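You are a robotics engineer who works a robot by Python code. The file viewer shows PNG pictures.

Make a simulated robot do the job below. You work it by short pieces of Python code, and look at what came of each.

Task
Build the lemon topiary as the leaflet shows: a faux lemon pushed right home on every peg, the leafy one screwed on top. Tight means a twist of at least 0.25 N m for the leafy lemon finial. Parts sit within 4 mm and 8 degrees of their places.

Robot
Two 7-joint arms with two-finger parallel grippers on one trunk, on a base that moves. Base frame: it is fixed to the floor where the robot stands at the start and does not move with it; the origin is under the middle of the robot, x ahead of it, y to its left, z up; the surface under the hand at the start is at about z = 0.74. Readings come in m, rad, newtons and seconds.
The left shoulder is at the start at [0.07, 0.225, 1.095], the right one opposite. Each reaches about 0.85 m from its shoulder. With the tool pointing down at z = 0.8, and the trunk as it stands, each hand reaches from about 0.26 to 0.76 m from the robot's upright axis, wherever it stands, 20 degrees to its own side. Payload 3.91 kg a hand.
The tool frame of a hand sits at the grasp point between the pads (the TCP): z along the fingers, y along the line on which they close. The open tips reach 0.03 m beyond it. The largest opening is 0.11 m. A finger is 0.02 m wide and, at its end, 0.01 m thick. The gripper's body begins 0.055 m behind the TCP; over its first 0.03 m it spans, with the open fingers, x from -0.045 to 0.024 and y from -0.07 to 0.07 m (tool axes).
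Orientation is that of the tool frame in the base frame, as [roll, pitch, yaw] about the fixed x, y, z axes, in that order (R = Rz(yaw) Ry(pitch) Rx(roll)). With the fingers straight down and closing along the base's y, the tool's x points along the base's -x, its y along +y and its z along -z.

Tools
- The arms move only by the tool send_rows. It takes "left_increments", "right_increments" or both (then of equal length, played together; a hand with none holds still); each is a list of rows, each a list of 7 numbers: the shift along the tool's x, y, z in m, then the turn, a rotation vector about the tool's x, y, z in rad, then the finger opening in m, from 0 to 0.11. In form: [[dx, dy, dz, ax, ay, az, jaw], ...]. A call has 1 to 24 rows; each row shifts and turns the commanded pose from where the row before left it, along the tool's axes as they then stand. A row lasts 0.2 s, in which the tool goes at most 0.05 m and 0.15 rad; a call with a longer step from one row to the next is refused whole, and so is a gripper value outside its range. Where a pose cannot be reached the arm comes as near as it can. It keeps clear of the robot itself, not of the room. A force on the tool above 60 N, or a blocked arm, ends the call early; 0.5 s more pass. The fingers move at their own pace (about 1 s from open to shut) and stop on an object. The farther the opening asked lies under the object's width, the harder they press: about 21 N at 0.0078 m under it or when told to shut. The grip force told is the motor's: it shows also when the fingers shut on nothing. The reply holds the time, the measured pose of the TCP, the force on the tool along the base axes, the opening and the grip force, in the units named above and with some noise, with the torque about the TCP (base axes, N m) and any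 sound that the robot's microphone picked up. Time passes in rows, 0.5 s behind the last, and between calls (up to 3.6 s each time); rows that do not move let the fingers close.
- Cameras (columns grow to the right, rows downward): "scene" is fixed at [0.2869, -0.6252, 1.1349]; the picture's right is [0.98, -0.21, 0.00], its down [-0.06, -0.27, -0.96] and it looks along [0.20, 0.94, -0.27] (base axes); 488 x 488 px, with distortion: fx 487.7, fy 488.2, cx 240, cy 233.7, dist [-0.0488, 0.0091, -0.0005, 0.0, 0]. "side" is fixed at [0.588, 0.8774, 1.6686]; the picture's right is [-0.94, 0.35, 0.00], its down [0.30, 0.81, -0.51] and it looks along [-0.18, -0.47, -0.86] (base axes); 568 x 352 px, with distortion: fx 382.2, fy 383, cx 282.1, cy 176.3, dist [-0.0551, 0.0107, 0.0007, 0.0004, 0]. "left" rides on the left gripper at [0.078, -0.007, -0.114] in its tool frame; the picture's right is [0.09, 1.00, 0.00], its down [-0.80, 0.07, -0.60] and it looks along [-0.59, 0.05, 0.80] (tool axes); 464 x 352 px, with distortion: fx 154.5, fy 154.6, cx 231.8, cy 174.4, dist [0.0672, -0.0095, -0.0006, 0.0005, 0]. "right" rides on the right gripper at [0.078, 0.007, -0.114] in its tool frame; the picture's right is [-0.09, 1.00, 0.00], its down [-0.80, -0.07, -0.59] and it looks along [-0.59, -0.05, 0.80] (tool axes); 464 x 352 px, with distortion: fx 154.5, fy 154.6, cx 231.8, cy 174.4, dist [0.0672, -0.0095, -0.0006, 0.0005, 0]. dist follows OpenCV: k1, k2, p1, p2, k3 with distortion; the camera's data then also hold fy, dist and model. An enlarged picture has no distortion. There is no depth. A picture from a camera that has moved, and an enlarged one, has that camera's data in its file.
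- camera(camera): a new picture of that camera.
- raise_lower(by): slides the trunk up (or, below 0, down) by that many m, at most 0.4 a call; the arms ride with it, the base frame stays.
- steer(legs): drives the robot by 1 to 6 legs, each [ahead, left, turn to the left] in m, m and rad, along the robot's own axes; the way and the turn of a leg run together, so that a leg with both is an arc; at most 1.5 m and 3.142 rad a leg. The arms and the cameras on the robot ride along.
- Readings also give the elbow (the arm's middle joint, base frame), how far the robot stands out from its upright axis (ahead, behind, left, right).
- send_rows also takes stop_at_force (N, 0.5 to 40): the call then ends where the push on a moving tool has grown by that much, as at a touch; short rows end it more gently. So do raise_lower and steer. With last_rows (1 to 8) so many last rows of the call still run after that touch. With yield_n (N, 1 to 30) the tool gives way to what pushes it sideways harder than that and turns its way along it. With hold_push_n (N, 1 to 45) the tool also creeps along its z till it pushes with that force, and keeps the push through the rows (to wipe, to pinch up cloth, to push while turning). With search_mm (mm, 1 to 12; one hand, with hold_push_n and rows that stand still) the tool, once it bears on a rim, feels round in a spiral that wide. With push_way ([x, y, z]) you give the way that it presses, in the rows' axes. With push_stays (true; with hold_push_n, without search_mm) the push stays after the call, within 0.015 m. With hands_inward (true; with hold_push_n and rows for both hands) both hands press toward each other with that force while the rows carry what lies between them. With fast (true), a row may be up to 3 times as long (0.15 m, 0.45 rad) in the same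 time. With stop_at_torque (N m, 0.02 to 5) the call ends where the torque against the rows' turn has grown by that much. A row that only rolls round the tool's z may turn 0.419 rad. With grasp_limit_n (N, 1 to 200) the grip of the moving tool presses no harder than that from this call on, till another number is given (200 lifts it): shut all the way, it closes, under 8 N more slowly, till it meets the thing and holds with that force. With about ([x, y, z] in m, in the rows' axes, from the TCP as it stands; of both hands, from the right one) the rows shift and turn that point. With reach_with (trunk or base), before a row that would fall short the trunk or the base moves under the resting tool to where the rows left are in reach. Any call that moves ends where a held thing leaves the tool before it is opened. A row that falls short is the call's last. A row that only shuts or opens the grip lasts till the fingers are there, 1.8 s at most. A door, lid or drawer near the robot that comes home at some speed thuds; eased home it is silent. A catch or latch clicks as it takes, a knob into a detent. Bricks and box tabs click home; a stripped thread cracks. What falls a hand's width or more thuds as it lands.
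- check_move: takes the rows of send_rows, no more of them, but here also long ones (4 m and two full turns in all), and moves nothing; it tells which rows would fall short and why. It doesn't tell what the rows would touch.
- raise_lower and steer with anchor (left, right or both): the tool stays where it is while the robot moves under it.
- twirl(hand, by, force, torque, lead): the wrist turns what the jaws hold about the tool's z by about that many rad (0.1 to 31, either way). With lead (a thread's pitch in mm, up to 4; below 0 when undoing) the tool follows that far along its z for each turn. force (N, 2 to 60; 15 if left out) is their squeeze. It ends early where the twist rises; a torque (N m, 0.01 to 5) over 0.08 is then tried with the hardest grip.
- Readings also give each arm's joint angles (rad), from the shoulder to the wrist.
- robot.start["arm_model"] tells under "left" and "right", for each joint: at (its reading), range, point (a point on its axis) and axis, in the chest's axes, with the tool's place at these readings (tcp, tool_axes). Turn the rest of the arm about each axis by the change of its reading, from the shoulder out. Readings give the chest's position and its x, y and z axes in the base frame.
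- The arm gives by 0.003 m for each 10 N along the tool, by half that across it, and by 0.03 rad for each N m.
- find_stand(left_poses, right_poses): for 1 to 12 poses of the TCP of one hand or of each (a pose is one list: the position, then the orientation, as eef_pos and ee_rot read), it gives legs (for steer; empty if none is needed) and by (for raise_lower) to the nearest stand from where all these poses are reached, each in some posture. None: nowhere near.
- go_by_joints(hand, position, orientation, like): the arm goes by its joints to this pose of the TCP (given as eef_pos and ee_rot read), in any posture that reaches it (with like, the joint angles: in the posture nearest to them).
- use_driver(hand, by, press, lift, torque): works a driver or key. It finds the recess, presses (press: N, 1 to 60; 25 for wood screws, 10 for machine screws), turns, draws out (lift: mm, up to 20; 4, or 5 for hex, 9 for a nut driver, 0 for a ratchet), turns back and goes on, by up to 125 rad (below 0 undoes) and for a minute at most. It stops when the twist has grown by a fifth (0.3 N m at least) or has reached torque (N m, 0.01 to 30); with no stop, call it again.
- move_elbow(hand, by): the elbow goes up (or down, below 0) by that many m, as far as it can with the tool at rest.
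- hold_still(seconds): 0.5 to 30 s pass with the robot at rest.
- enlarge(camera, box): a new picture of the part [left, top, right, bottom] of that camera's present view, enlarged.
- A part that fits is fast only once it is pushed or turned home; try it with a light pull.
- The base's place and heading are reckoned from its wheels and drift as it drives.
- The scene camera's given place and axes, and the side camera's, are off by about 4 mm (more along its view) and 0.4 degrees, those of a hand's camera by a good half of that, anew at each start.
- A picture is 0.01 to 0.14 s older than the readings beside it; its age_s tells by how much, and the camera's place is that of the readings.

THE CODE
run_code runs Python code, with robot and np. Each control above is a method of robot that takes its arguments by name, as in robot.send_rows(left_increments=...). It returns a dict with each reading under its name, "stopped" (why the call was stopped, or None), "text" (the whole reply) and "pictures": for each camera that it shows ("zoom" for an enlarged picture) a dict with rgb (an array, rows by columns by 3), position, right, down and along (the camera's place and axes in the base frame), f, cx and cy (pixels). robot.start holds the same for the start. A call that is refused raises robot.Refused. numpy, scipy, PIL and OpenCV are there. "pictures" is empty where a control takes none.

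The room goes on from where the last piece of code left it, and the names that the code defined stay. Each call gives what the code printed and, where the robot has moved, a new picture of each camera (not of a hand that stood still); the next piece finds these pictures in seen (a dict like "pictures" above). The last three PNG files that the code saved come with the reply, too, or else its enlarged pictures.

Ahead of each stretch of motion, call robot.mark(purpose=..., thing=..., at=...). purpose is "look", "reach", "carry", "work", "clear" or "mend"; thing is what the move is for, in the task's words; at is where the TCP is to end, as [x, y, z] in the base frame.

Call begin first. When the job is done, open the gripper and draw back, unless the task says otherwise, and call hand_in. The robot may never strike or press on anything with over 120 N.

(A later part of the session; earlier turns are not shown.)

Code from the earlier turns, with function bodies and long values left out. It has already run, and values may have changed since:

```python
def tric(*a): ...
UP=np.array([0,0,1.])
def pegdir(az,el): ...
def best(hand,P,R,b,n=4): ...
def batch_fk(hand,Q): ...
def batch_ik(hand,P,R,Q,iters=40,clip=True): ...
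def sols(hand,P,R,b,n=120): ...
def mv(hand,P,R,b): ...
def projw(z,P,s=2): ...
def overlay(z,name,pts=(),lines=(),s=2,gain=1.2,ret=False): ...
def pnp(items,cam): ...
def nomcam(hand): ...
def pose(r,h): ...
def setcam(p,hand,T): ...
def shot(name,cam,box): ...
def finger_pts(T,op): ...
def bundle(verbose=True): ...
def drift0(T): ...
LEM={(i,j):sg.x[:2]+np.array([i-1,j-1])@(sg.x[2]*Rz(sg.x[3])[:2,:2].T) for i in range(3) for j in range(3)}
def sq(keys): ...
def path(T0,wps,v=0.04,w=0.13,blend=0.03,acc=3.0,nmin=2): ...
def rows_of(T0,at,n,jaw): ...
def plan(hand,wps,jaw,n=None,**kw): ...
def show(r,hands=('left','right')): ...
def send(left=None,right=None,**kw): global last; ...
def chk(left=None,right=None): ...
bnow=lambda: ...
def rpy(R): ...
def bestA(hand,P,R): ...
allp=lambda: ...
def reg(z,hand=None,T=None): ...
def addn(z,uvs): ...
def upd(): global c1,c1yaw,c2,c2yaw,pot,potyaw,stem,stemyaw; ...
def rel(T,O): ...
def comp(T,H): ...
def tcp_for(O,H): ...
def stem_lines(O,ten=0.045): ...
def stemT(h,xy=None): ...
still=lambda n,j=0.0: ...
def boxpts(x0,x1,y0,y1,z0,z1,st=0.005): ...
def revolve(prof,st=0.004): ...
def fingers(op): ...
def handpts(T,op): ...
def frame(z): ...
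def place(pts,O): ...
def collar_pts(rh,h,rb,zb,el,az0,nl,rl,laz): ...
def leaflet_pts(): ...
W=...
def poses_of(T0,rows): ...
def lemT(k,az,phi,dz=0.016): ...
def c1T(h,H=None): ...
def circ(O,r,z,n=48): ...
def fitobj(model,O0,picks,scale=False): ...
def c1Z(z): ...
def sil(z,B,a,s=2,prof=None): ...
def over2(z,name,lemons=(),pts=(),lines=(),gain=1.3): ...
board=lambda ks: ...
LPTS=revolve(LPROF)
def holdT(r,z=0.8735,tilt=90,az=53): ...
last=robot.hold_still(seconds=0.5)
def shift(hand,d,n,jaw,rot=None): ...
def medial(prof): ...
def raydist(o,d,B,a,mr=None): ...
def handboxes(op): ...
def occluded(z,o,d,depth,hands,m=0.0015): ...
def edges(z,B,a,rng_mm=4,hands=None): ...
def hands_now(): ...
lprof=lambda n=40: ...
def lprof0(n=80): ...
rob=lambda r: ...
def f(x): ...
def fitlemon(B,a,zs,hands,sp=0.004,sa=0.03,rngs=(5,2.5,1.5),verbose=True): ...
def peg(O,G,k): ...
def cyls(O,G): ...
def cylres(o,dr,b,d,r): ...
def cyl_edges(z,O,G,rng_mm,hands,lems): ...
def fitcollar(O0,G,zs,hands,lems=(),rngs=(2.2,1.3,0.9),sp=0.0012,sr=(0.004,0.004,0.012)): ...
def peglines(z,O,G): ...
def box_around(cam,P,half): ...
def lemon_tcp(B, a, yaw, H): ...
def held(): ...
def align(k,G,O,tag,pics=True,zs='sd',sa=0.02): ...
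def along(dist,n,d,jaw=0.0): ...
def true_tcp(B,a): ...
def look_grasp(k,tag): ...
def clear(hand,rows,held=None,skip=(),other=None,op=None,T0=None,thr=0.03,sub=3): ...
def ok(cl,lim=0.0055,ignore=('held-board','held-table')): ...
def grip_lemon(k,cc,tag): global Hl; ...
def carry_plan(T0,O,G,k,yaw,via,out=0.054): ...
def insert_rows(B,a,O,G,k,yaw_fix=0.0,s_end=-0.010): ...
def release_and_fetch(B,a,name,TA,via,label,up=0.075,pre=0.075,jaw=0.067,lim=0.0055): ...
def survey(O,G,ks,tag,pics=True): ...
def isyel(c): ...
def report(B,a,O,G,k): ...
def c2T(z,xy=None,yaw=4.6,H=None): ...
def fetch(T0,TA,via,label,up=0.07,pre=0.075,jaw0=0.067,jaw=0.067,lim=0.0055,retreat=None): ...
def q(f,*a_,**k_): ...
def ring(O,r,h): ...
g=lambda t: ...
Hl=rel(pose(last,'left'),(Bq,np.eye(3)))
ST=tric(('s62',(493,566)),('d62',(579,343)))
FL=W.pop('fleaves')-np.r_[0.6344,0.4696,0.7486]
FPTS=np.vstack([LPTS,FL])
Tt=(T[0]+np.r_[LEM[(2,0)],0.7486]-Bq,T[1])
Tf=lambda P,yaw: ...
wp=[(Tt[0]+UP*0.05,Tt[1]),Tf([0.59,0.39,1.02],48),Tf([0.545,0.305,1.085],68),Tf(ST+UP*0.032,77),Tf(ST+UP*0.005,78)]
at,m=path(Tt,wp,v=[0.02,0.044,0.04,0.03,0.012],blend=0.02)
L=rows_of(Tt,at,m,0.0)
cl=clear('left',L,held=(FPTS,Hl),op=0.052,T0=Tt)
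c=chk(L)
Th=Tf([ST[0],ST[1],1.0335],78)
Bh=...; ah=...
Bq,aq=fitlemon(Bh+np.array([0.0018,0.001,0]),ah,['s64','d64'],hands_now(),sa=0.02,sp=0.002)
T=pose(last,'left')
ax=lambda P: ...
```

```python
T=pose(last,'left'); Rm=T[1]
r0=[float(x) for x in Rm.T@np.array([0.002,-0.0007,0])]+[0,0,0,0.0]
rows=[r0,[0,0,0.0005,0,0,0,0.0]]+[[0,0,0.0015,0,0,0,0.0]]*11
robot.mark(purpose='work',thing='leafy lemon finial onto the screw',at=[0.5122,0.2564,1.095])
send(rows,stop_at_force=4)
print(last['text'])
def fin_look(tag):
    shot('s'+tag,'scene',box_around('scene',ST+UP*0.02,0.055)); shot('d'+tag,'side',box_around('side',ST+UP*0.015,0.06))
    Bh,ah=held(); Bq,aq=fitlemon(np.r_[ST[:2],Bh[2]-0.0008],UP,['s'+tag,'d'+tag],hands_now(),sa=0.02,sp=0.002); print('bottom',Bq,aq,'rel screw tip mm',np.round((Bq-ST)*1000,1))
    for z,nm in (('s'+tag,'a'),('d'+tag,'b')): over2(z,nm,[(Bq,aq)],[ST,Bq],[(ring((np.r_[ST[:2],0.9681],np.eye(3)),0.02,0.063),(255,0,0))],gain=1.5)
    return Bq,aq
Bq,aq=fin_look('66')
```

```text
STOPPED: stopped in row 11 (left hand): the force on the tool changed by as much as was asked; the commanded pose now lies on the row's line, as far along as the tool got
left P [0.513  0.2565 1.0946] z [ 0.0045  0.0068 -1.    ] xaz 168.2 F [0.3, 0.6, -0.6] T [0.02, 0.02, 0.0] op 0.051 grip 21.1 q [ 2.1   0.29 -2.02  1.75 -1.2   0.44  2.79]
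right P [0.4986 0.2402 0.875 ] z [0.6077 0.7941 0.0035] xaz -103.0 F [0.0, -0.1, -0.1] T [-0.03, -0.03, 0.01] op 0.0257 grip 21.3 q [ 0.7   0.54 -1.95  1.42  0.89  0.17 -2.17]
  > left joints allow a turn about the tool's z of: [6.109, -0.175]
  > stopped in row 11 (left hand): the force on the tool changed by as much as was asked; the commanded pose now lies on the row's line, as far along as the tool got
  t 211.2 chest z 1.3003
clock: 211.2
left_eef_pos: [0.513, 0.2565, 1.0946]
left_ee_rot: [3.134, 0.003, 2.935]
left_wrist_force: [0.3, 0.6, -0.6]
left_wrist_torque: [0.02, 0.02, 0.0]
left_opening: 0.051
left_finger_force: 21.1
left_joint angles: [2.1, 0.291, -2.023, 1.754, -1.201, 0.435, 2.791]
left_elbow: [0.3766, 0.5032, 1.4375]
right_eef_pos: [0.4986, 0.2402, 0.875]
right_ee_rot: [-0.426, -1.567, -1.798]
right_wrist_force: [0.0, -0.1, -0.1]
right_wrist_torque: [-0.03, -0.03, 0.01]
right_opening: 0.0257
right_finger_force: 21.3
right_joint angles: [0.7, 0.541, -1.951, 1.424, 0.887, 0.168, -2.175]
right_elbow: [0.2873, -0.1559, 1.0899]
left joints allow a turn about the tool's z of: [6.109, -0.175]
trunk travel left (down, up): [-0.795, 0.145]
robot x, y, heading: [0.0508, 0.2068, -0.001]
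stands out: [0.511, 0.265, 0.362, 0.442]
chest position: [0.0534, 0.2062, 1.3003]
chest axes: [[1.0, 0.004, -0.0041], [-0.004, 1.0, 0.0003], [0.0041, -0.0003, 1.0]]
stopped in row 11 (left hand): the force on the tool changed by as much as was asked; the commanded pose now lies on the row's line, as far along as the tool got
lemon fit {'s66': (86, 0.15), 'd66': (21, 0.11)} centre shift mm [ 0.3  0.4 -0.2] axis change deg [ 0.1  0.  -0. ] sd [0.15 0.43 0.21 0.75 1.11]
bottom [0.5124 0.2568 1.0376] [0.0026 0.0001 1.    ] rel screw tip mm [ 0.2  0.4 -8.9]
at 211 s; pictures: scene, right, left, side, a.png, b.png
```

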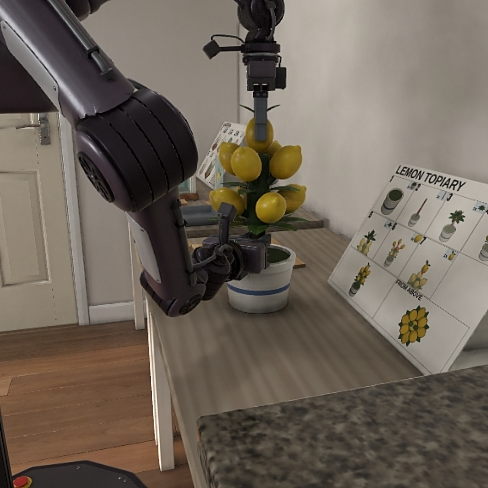

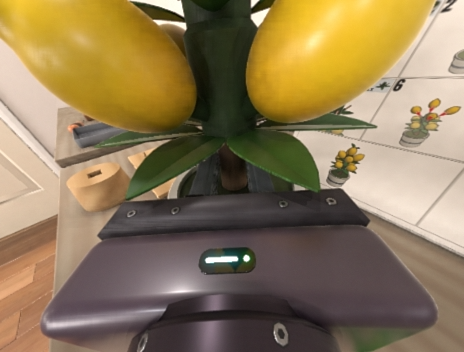

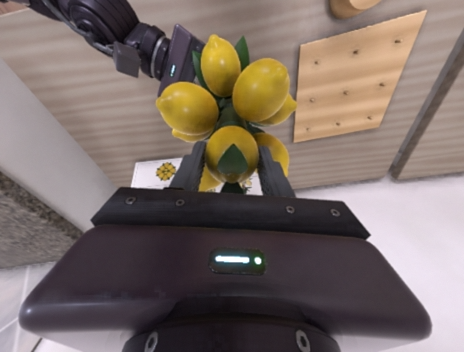

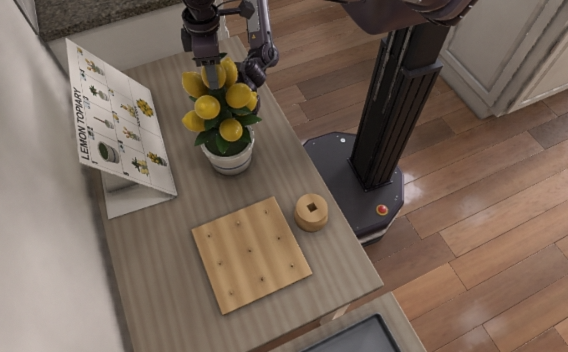

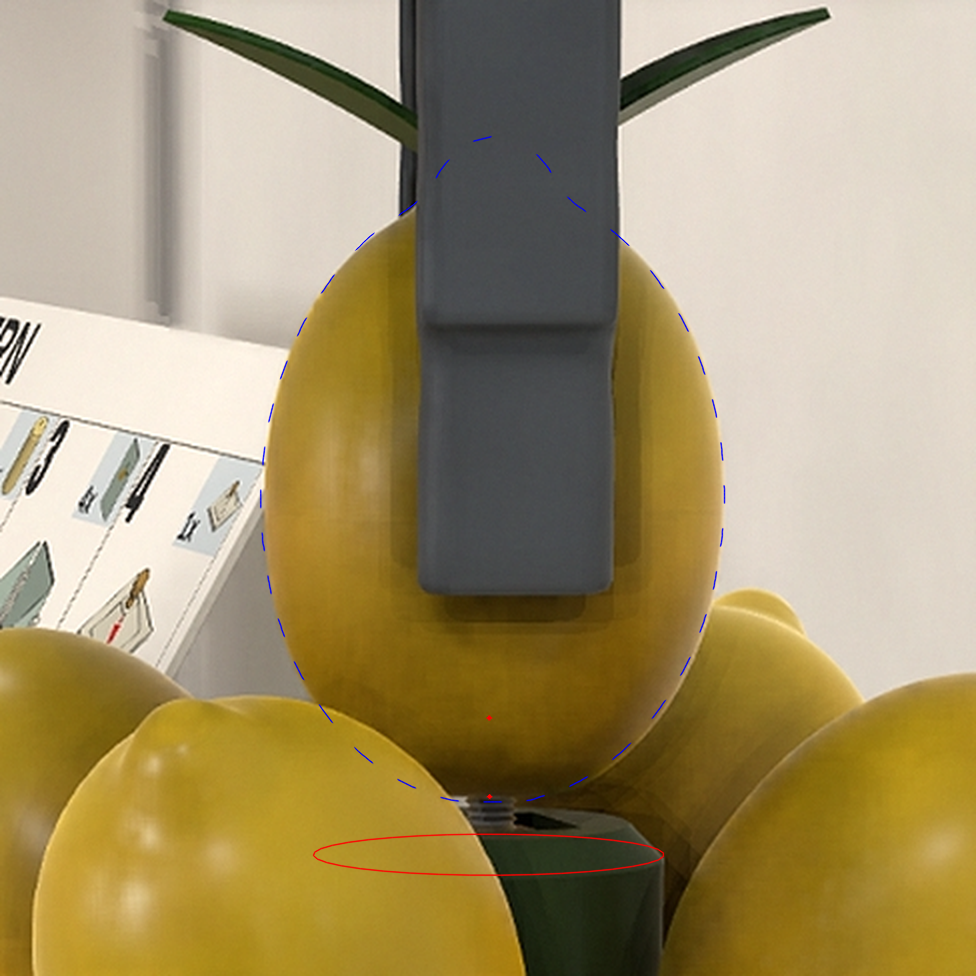

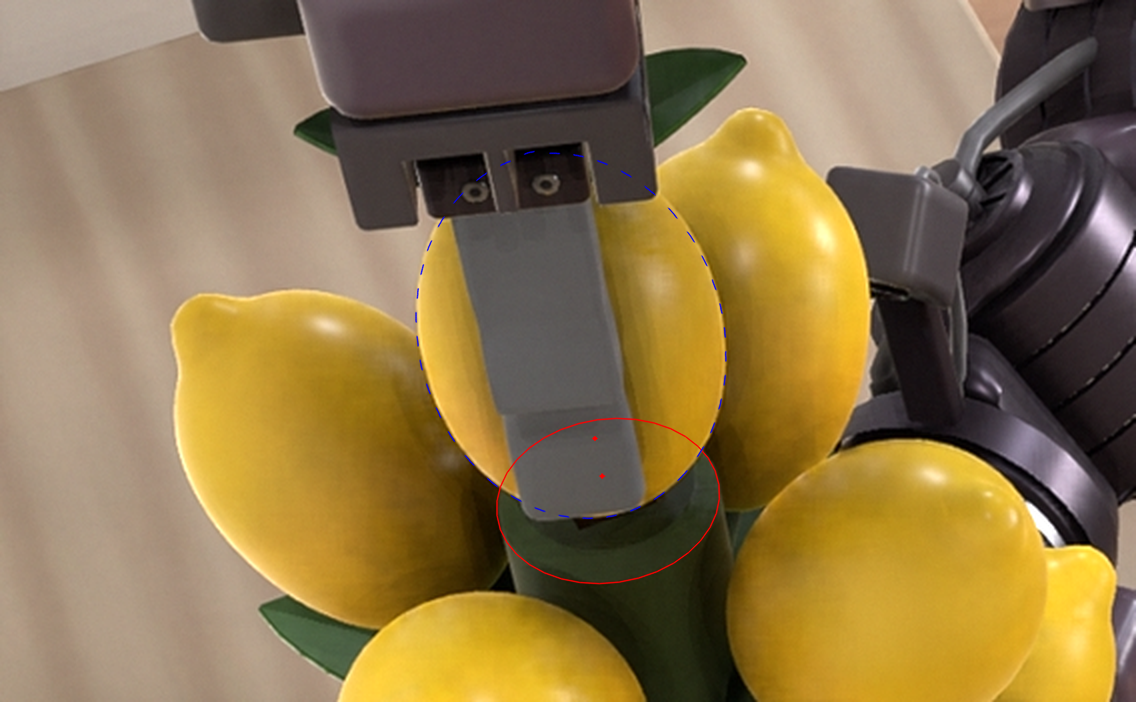

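```python
def roll_rows(ang,jaw,mx=0.41):
    s=np.sign(ang); A=abs(ang); n=int(np.ceil(A/mx+1.0)); w=np.ones(n); w[0]=w[-1]=0.5; w*=A/w.sum()
    return [[0,0,0,0,0,float(s*x),jaw] for x in w]
def gap_look(tag,nm='a'):
    shot('s'+tag,'scene',box_around('scene',ST-UP*0.006,0.035)); overlay('s'+tag,nm,[],gain=2.2)
gap_look('67','c')
robot.mark(purpose='work',thing='leafy lemon finial, screwed on',at=[0.5122,0.2564,1.091])
rows=roll_rows(5.6,0.0)
try:
    send(rows,hold_push_n=4,stop_at_torque=0.15,about=[0.001,0,0.0])
except robot.Refused as e:
    print('refused',e); send(rows,hold_push_n=4,stop_at_torque=0.15)
print(last['text'][-600:])
Bq,aq=fin_look('68'); gap_look('69','b')
```

```text
left P [0.5143 0.2547 1.094 ] z [ 0.0018  0.0117 -0.9999] xaz -152.6 F [-0.8, 0.5, 2.7] T [0.0, -0.02, 0.03] op 0.051 grip 21.2 q [ 2.52 -0.04 -2.57  1.85 -0.4   0.69 -2.44]
right P [0.4986 0.2402 0.875 ] z [0.6101 0.7923 0.0018] xaz -77.7 F [0.8, 1.1, -0.4] T [-0.06, -0.02, -0.07] op 0.0257 grip 20.8 q [ 0.7   0.54 -1.95  1.42  0.88  0.17 -2.17]
  > left joints allow a turn about the tool's z of: [0.524, -5.934]
  t 215.1 chest z 1.2999
75]
right_ee_rot: [-0.871, -1.568, -1.356]
right_wrist_force: [0.8, 1.1, -0.4]
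right_wrist_torque: [-0.06, -0.02, -0.07]
right_opening: 0.0257
right_finger_force: 20.8
right_joint angles: [0.702, 0.539, -1.951, 1.424, 0.885, 0.166, -2.175]
right_elbow: [0.2873, -0.1559, 1.0899]
left joints allow a turn about the tool's z of: [0.524, -5.934]
trunk travel left (down, up): [-0.795, 0.145]
robot x, y, heading: [0.0509, 0.2068, -0.001]
stands out: [0.512, 0.265, 0.287, 0.442]
chest position: [0.0536, 0.206, 1.2999]
chest axes: [[1.0, 0.0041, -0.0035], [-0.0041, 1.0, 0.0006], [0.0035, -0.0005, 1.0]]
lemon fit {'s68': (68, 0.16), 'd68': (46, 0.08)} centre shift mm [ 0.7 -0.2 -0.5] axis change deg [ 0.3 -0.1 -0. ] sd [0.11 0.28 0.17 0.51 0.96]
bottom [0.5127 0.2563 1.0367] [ 0.0057 -0.0024  1.    ] rel screw tip mm [ 0.5 -0.1 -9.8]
at 215 s; pictures: scene, right, left, side, c.png, a.png, b.png
```

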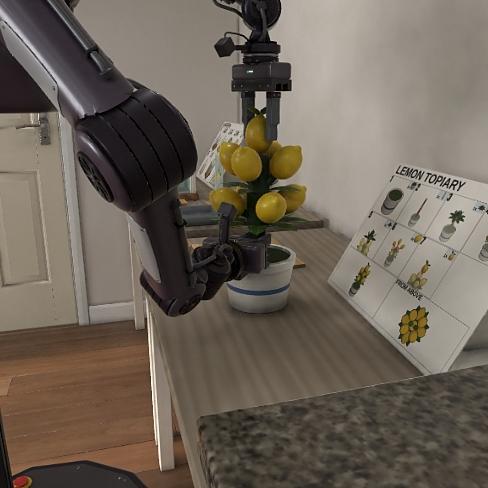

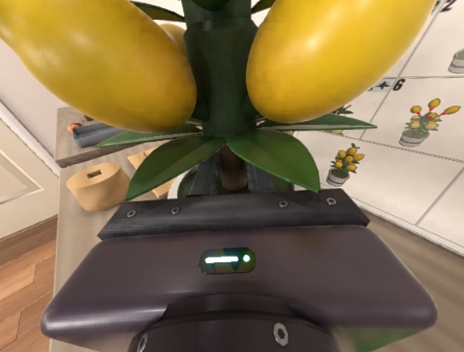

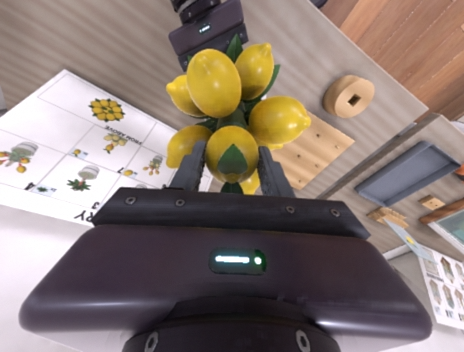

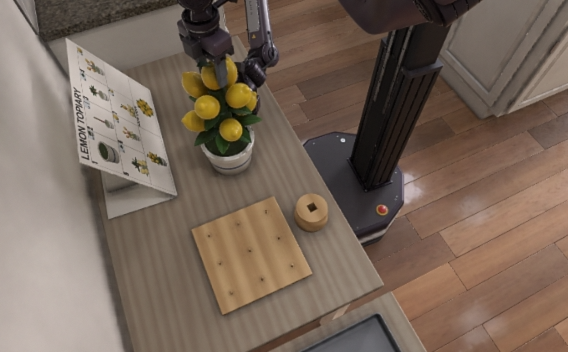

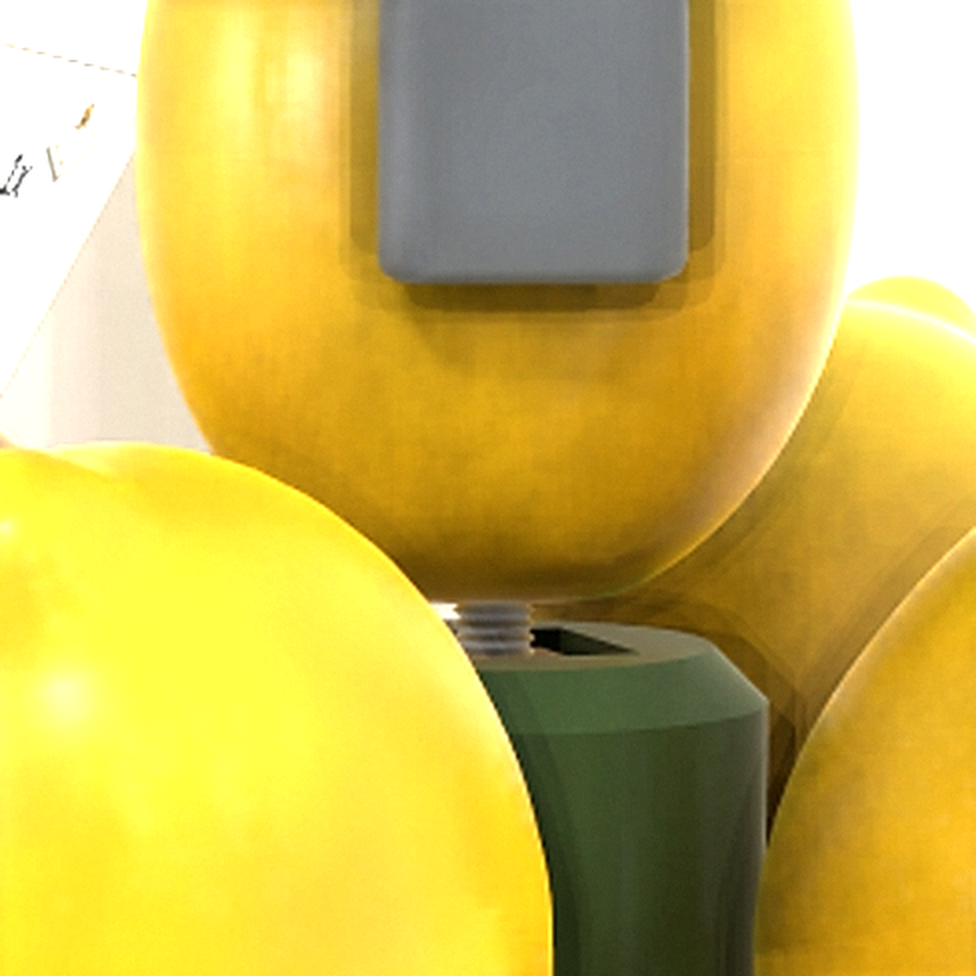

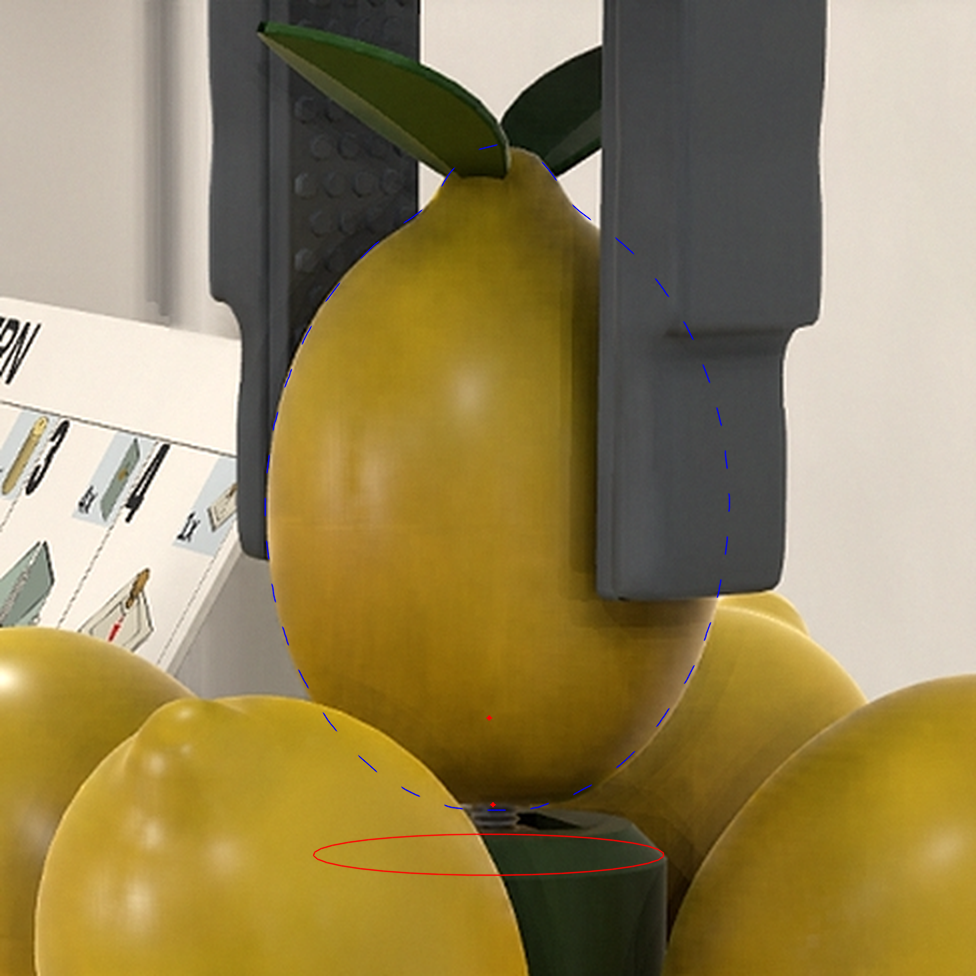

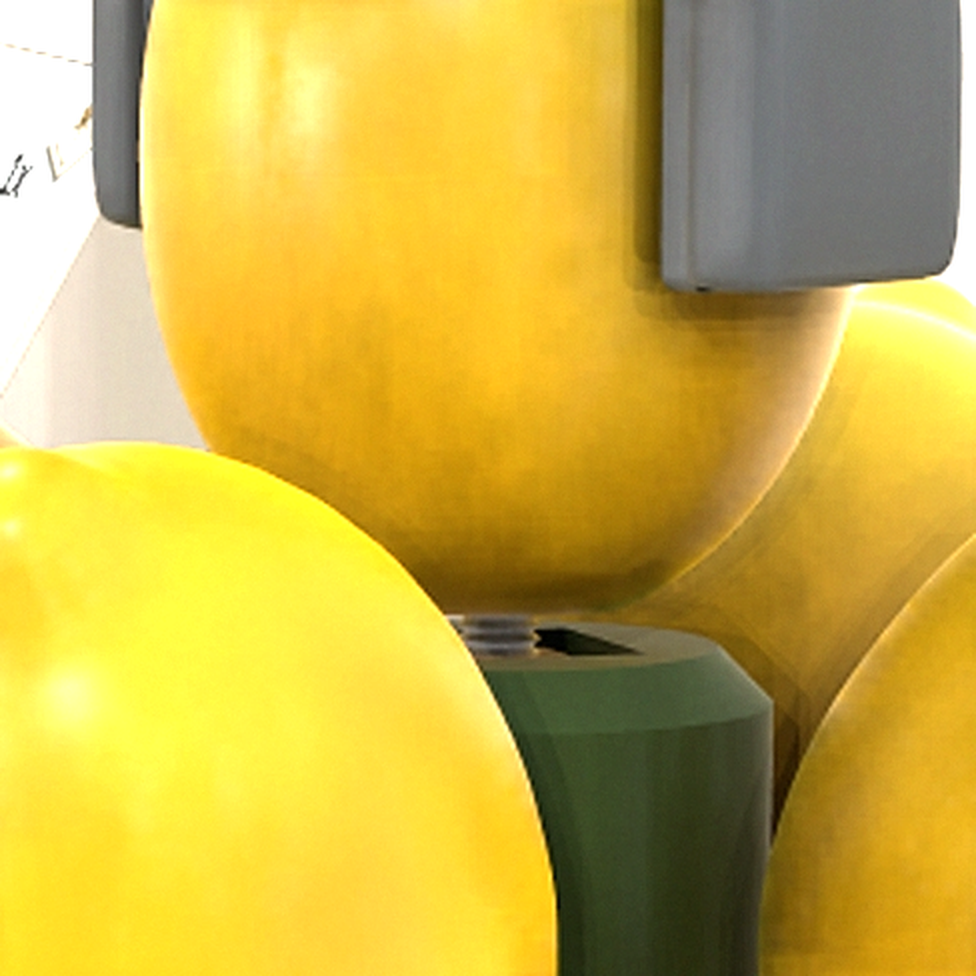

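```python
z0=pose(last,'left')[0][2]
send([[0.0008,0,0,0,0,0,0.088]]+still(1,0.088))
T=pose(last,'left'); print(T[0]-np.r_[ST[:2],z0])
if abs(T[0][2]-z0)<0.003 and last['left_opening']>0.086 and np.linalg.norm(T[0][:2]-ST[:2])<0.004:
    rows=roll_rows(-5.72,0.088); c=chk(rows)
    if 'every row' in c['text']:
        send(rows)
shot('l70','left',[150,70,320,200]); Bl,al=fitlemon(Bq,UP,['l70'],hands_now(),sa=1e-4,sp=0.003); over2('l70','c',[(Bl,al)])
T=pose(last,'left'); print('centre in tool',T[1].T@(Bl+0.033*UP-T[0]))
shot('s70','scene',box_around('scene',ST+UP*0.025,0.075)); overlay('s70','a',[ST],gain=1.5)
```

```text
left P [0.5117 0.2559 1.0922] z [ 0.0055  0.0046 -1.    ] xaz -152.9 F [-0.6, -0.3, -1.1] T [-0.02, -0.01, 0.03] op 0.0879 grip 0.0 q [ 2.49  0.   -2.54  1.85 -0.47  0.67 -2.48]
right P [0.4986 0.2402 0.875 ] z [0.6069 0.7947 0.0041] xaz -95.7 F [0.2, 0.5, 0.9] T [-0.07, 0.01, 0.03] op 0.0257 grip 20.9 q [ 0.7   0.54 -1.95  1.42  0.88  0.17 -2.17]
  > left joints allow a turn about the tool's z of: [0.524, -5.934]
  t 216.6 chest z 1.2998
[-0.0005 -0.0005 -0.0018]
check: 15 every row is in reach
left P [0.5137 0.2565 1.0912] z [ 0.0025  0.0054 -1.    ] xaz 175.1 F [-0.7, 0.4, -0.5] T [0.04, 0.0, -0.01] op 0.0879 grip 0.1 q [ 2.03  0.32 -1.95  1.74 -1.28  0.38  2.88]
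right P [0.4986 0.2402 0.875 ] z [0.6109 0.7917 0.0016] xaz -98.7 F [-1.0, 0.3, 0.7] T [-0.07, 0.01, -0.01] op 0.0257 grip 21.1 q [ 0.7   0.54 -1.95  1.43  0.88  0.17 -2.18]
  > left joints allow a turn about the tool's z of: [6.109, -0.175]
  t 219.9 chest z 1.2998
lemon fit {'l70': (64, 0.08)} centre shift mm [ 0.7 -1.3 -3.3] axis change deg [-0. -0. -0.] sd [0.28 0.18 0.71 0.01 0.01]
centre in tool [ 0.0003 -0.0016  0.0247]
at 220 s; pictures: scene, right, left, side, c.png, a.png
```

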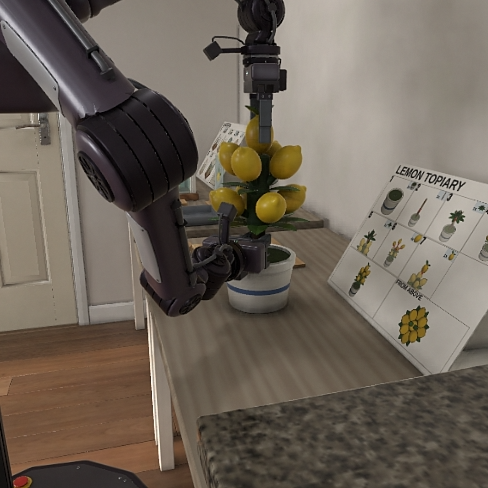

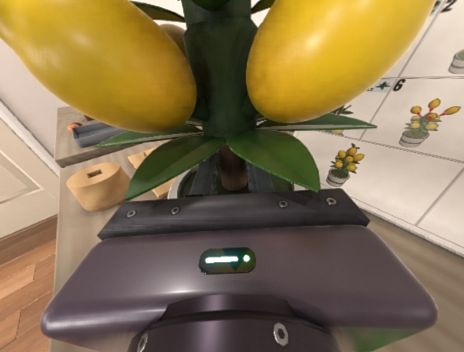

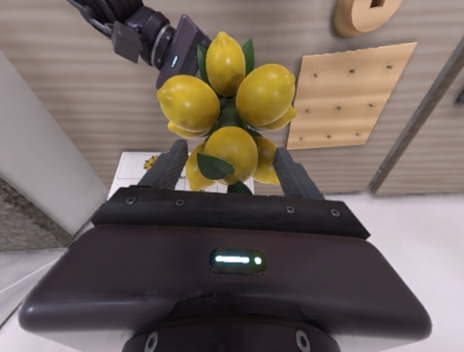

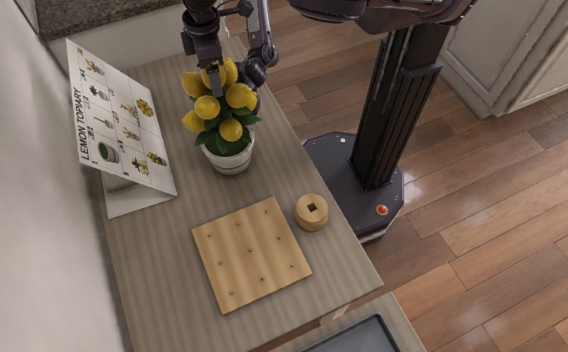

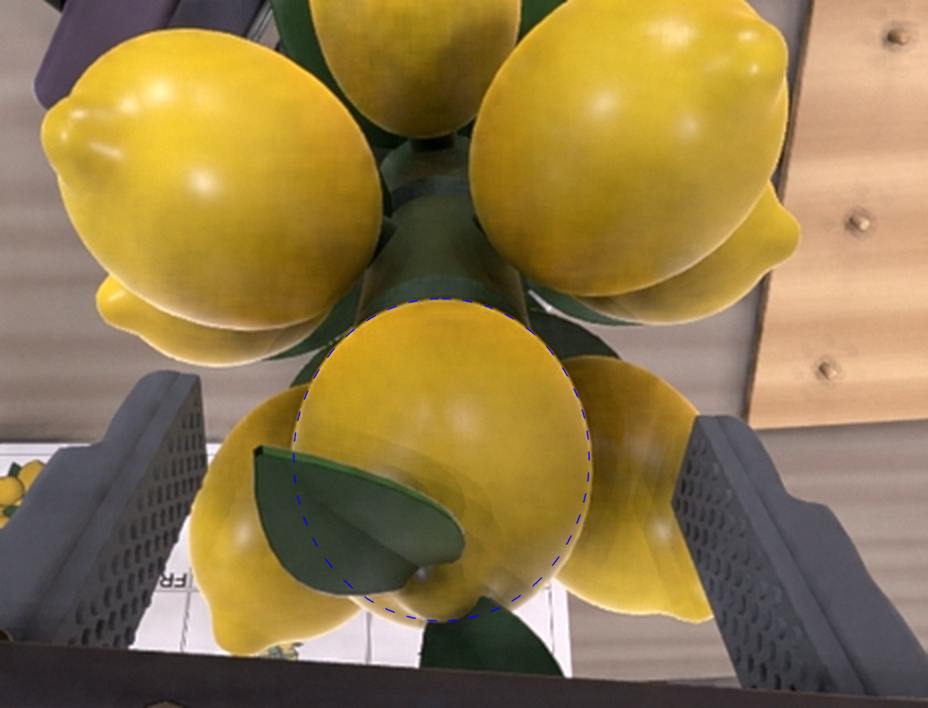

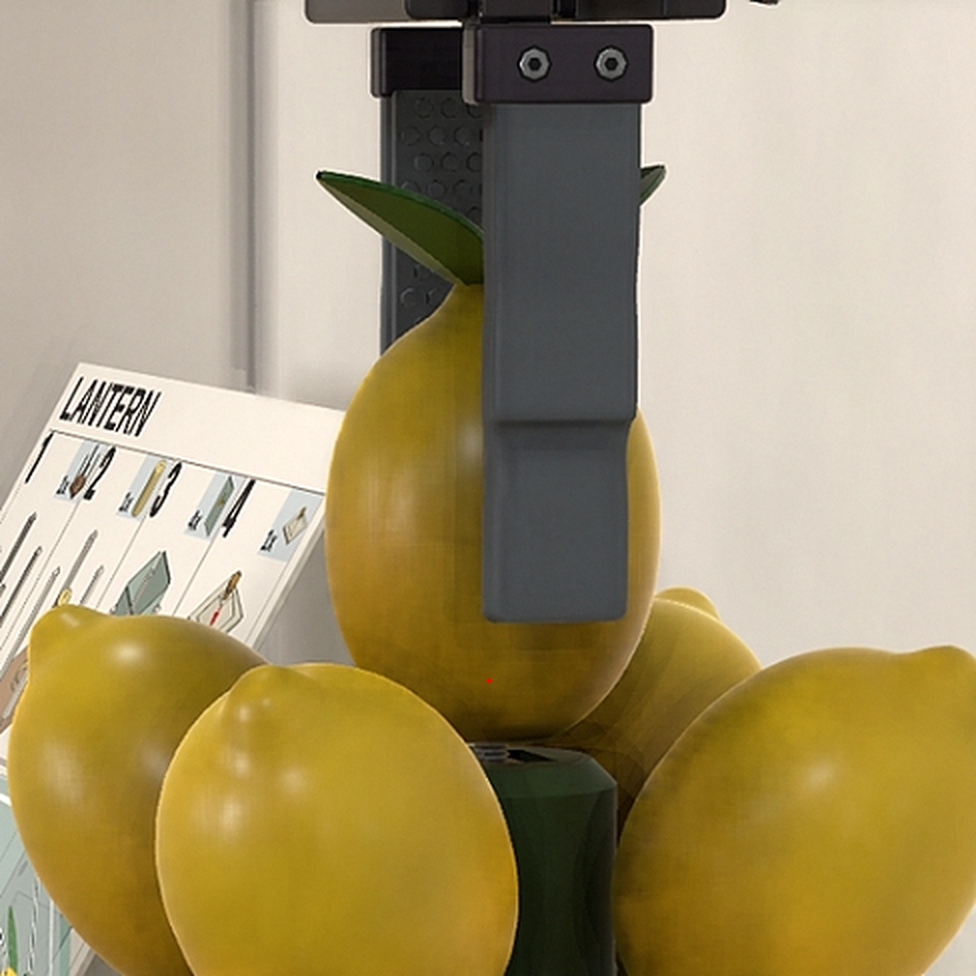

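```python
send([[0.0009,-0.0008,-0.002,0,0,0,0.06]]+still(1),grasp_limit_n=14)
if last['left_finger_force']>10 and 0.049<last['left_opening']<0.053:
    send(roll_rows(5.7,0.0),hold_push_n=3,stop_at_torque=0.15)
Bq,aq=fin_look('71'); gap_look('72','b')
```

```text
left P [0.5118 0.2564 1.0937] z [ 0.0025  0.0064 -1.    ] xaz 175.2 F [-0.7, 0.3, -0.3] T [0.04, 0.0, 0.0] op 0.051 grip 12.6 q [ 2.03  0.32 -1.94  1.74 -1.29  0.38  2.88]
right P [0.4987 0.2402 0.875 ] z [0.6069 0.7947 0.0025] xaz -68.4 F [-0.1, -0.1, -0.2] T [0.02, 0.1, 0.02] op 0.0257 grip 21.0 q [ 0.7   0.54 -1.95  1.43  0.88  0.17 -2.17]
  > left joints allow a turn about the tool's z of: [6.109, -0.175]
  t 221.9 chest z 1.2998
left P [0.5117 0.2562 1.0917] z [ 0.0036  0.006  -1.    ] xaz -151.8 F [-0.6, -1.3, 2.2] T [-0.04, 0.0, 0.02] op 0.051 grip 12.3 q [ 2.51 -0.02 -2.57  1.86 -0.41  0.68 -2.43]
right P [0.4986 0.2403 0.875 ] z [0.6069 0.7947 0.0018] xaz -59.7 F [-0.1, 0.2, -0.4] T [-0.12, 0.08, -0.04] op 0.0257 grip 21.2 q [ 0.7   0.54 -1.95  1.42  0.88  0.16 -2.17]
  > left joints allow a turn about the tool's z of: [0.524, -5.76]
  t 225.8 chest z 1.2997
lemon fit {'s71': (59, 0.13), 'd71': (50, 0.08)} centre shift mm [0.6 0.7 0.9] axis change deg [ 0.1 -0.6 -0. ] sd [0.13 0.35 0.26 0.74 0.77]
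bottom [0.5128 0.2574 1.0358] [ 0.0015 -0.0099  0.9999] rel screw tip mm [  0.6   1.  -10.7]
at 226 s; pictures: scene, right, left, side, a.png, b.png
```

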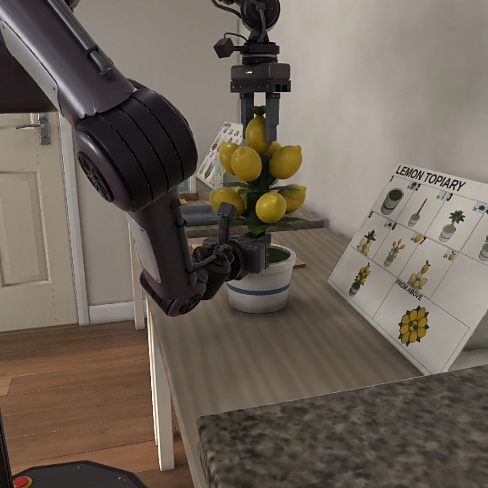

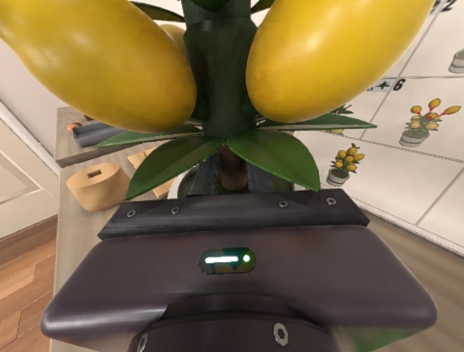

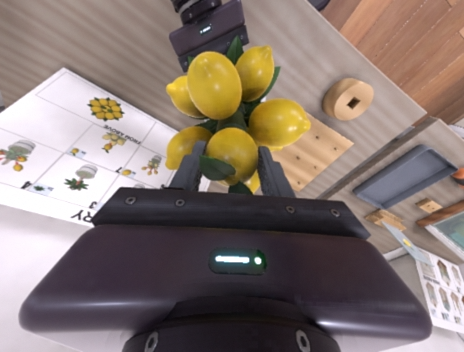

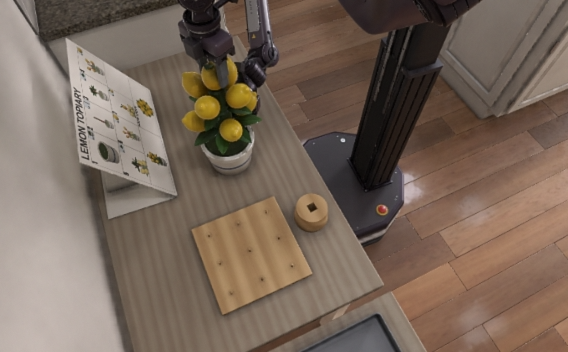

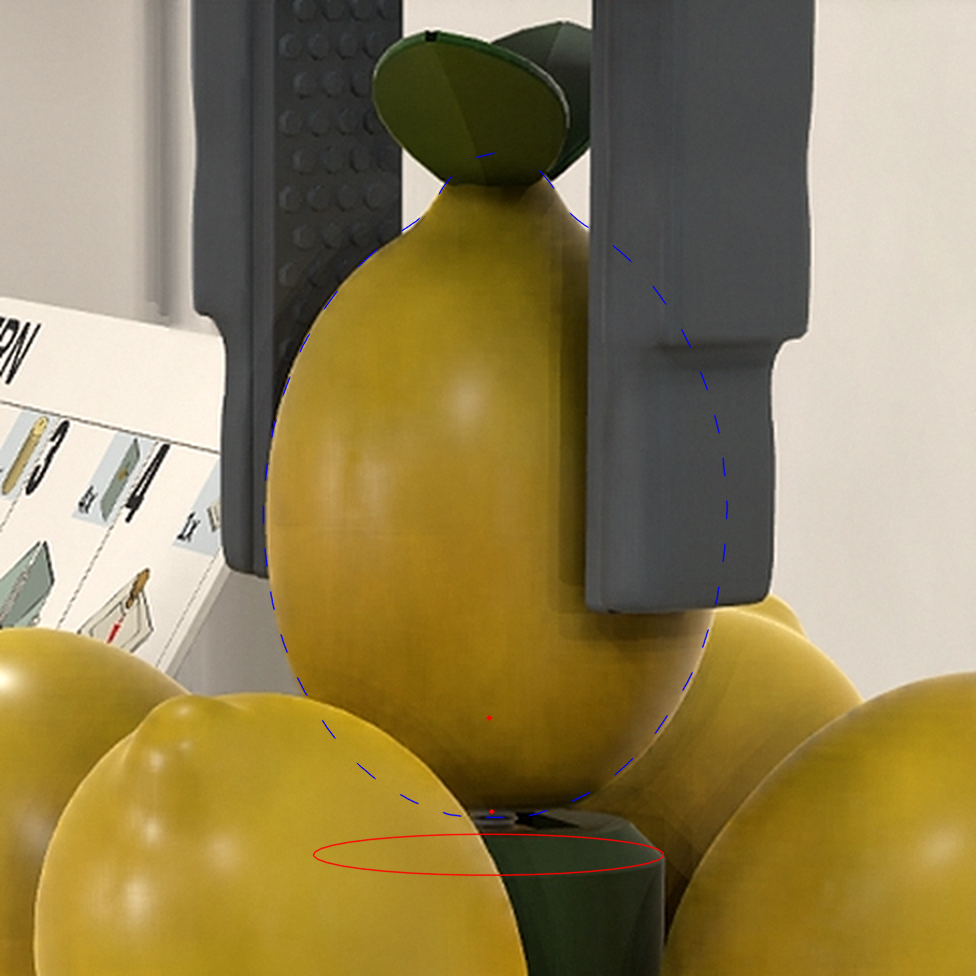

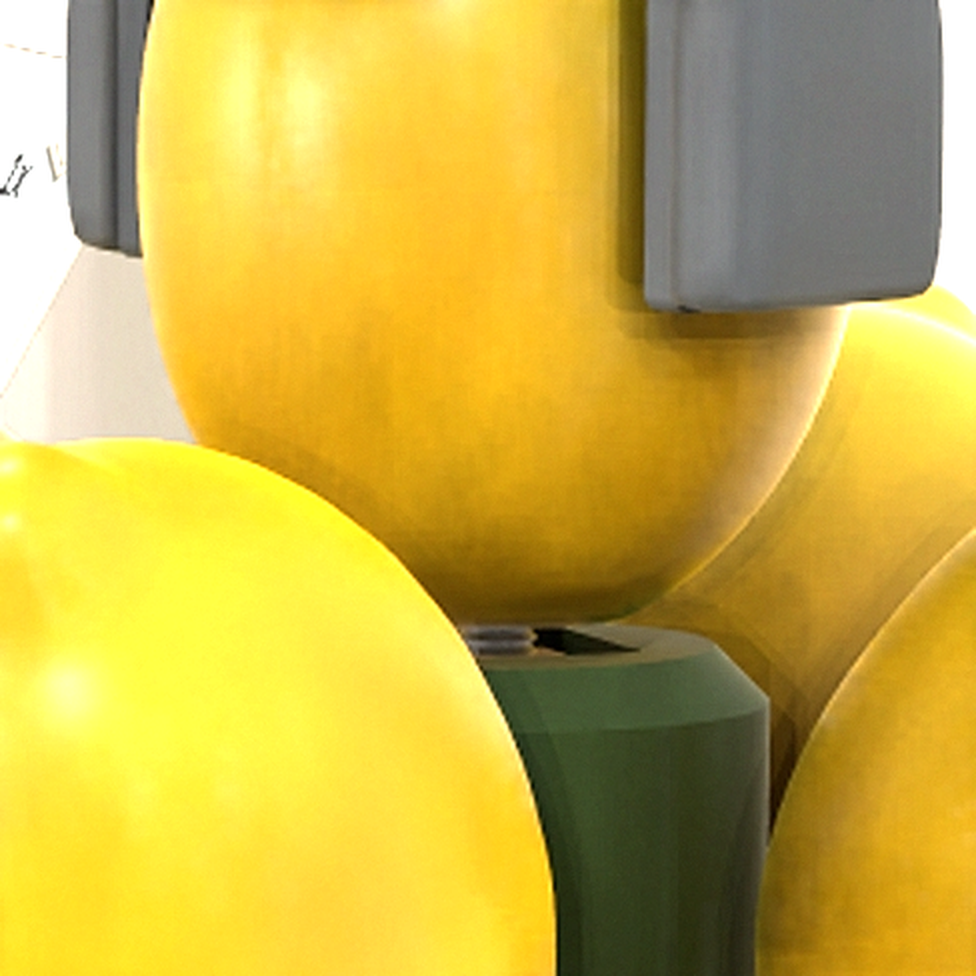

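```python
def back(ang,lift=0.0012,tag='73'):
    z0=pose(last,'left')[0][2]
    send([[0,0,-lift,0,0,0,0.088]]+still(1,0.088))
    T=pose(last,'left')
    if not(T[0][2]>1.0885 and last['left_opening']>0.086 and np.linalg.norm(T[0][:2]-ST[:2])<0.004): print('NOT turning back',T[0]); return None
    rows=roll_rows(-ang,0.088); c=chk(rows)
    if 'every row' not in c['text']: return None
    send(rows)
    shot('l'+tag,'left',[150,70,320,200]); Bl,al=fitlemon(np.r_[ST[:2],Bq[2]],UP,['l'+tag],hands_now(),sa=1e-4,sp=0.003); over2('l'+tag,'c',[(Bl,al)])
    T=pose(last,'left'); c=T[1].T@(Bl+0.033*UP-T[0]); zt=T[0][2]-(Bq[2]+0.033)
    print('centre in tool',c,'z by reading',zt,'x at that z',c[0]+(c[2]-zt)*0.56,'by reading',T[1].T@(np.r_[0.5125,0.2565,T[0][2]]-T[0])); return c
c3=back(4.38)
if c3 is not None and abs(c3[1]+0.0007)<0.0025:
    send([[0,float(c3[1]+0.0007),0,0,0,0,0.06]]+still(1))
    if last['left_finger_force']>10 and 0.049<last['left_opening']<0.053:
        send(roll_rows(4.5,0.0),hold_push_n=3,stop_at_torque=0.15)
    Bq,aq=fin_look('74'); gap_look('75','b')
```

```text
left P [0.5113 0.2558 1.0921] z [ 0.0009  0.0068 -1.    ] xaz -151.8 F [1.0, 0.1, 1.7] T [0.0, 0.05, 0.0] op 0.0882 grip 0.0 q [ 2.51 -0.02 -2.57  1.86 -0.41  0.68 -2.43]
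right P [0.4985 0.2402 0.875 ] z [0.6077 0.7941 0.0015] xaz -93.2 F [-1.4, 0.2, -0.3] T [-0.04, -0.02, -0.01] op 0.0257 grip 21.1 q [ 0.7   0.54 -1.95  1.42  0.88  0.17 -2.17]
  > left joints allow a turn about the tool's z of: [0.524, -5.76]
  t 226.7 chest z 1.2997
check: 12 every row is in reach
left P [0.5114 0.2558 1.0918] z [ 0.0073  0.0083 -0.9999] xaz 99.6 F [-0.1, -0.1, -0.3] T [0.02, 0.01, -0.01] op 0.0882 grip 0.0 q [ 2.06  0.31 -1.98  1.75 -1.25  0.4   1.58]
right P [0.4986 0.2402 0.875 ] z [0.6085 0.7935 0.0023] xaz -93.1 F [-0.1, -0.5, -0.2] T [-0.04, 0.02, -0.04] op 0.0257 grip 20.9 q [ 0.7   0.54 -1.95  1.43  0.88  0.17 -2.18]
  > left joints allow a turn about the tool's z of: [4.887, -1.396]
  t 229.5 chest z 1.2991
lemon fit {'l73': (73, 0.09)} centre shift mm [-0.8 -0.3 -0.1] axis change deg [-0. -0. -0.] sd [0.17 0.24 0.61 0.01 0.01]
centre in tool [ 0.0002 -0.0002  0.0231] z by reading 0.022992298183657445 x at that z 0.0002732443770942041 by reading [0.0005 0.0012 0.    ]
left P [0.5117 0.2558 1.0922] z [ 0.0084  0.0084 -0.9999] xaz 99.1 F [0.1, 0.9, 2.2] T [0.02, -0.01, 0.04] op 0.0513 grip 12.4 q [ 2.06  0.31 -1.98  1.75 -1.25  0.4   1.57]
right P [0.4986 0.2402 0.875 ] z [0.6069 0.7947 0.0045] xaz -108.6 F [-0.2, -0.2, -0.6] T [0.04, -0.01, -0.03] op 0.0257 grip 21.2 q [ 0.7   0.54 -1.95  1.43  0.89  0.17 -2.18]
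  > left joints allow a turn about the tool's z of: [4.887, -1.396]
  t 231.9 chest z 1.2992
left P [0.5121 0.2561 1.0913] z [ 0.0031  0.0029 -1.    ] xaz -158.7 F [-0.2, 0.0, 1.6] T [-0.01, 0.03, 0.05] op 0.0513 grip 12.5 q [ 2.46  0.04 -2.49  1.84 -0.54  0.66 -2.62]
right P [0.4985 0.2402 0.875 ] z [0.6077 0.7941 0.0012] xaz -81.1 F [-0.8, 0.4, 0.1] T [-0.12, 0.01, -0.02] op 0.0257 grip 21.2 q [ 0.7   0.54 -1.95  1.43  0.88  0.16 -2.18]
  > left joints allow a turn about the tool's z of: [0.349, -5.934]
  t 235.2 chest z 1.2991
lemon fit {'s74': (61, 0.13), 'd74': (45, 0.09)} centre shift mm [ 0.  -0.1  0.5] axis change deg [-0.3 -0.5 -0. ] sd [0.12 0.32 0.19 0.67 0.99]
bottom [0.5124 0.2566 1.035 ] [-0.0047 -0.0089  0.9999] rel screw tip mm [  0.2   0.2 -11.5]
at 235 s; pictures: scene, right, left, side, c.png, a.png, b.png
```

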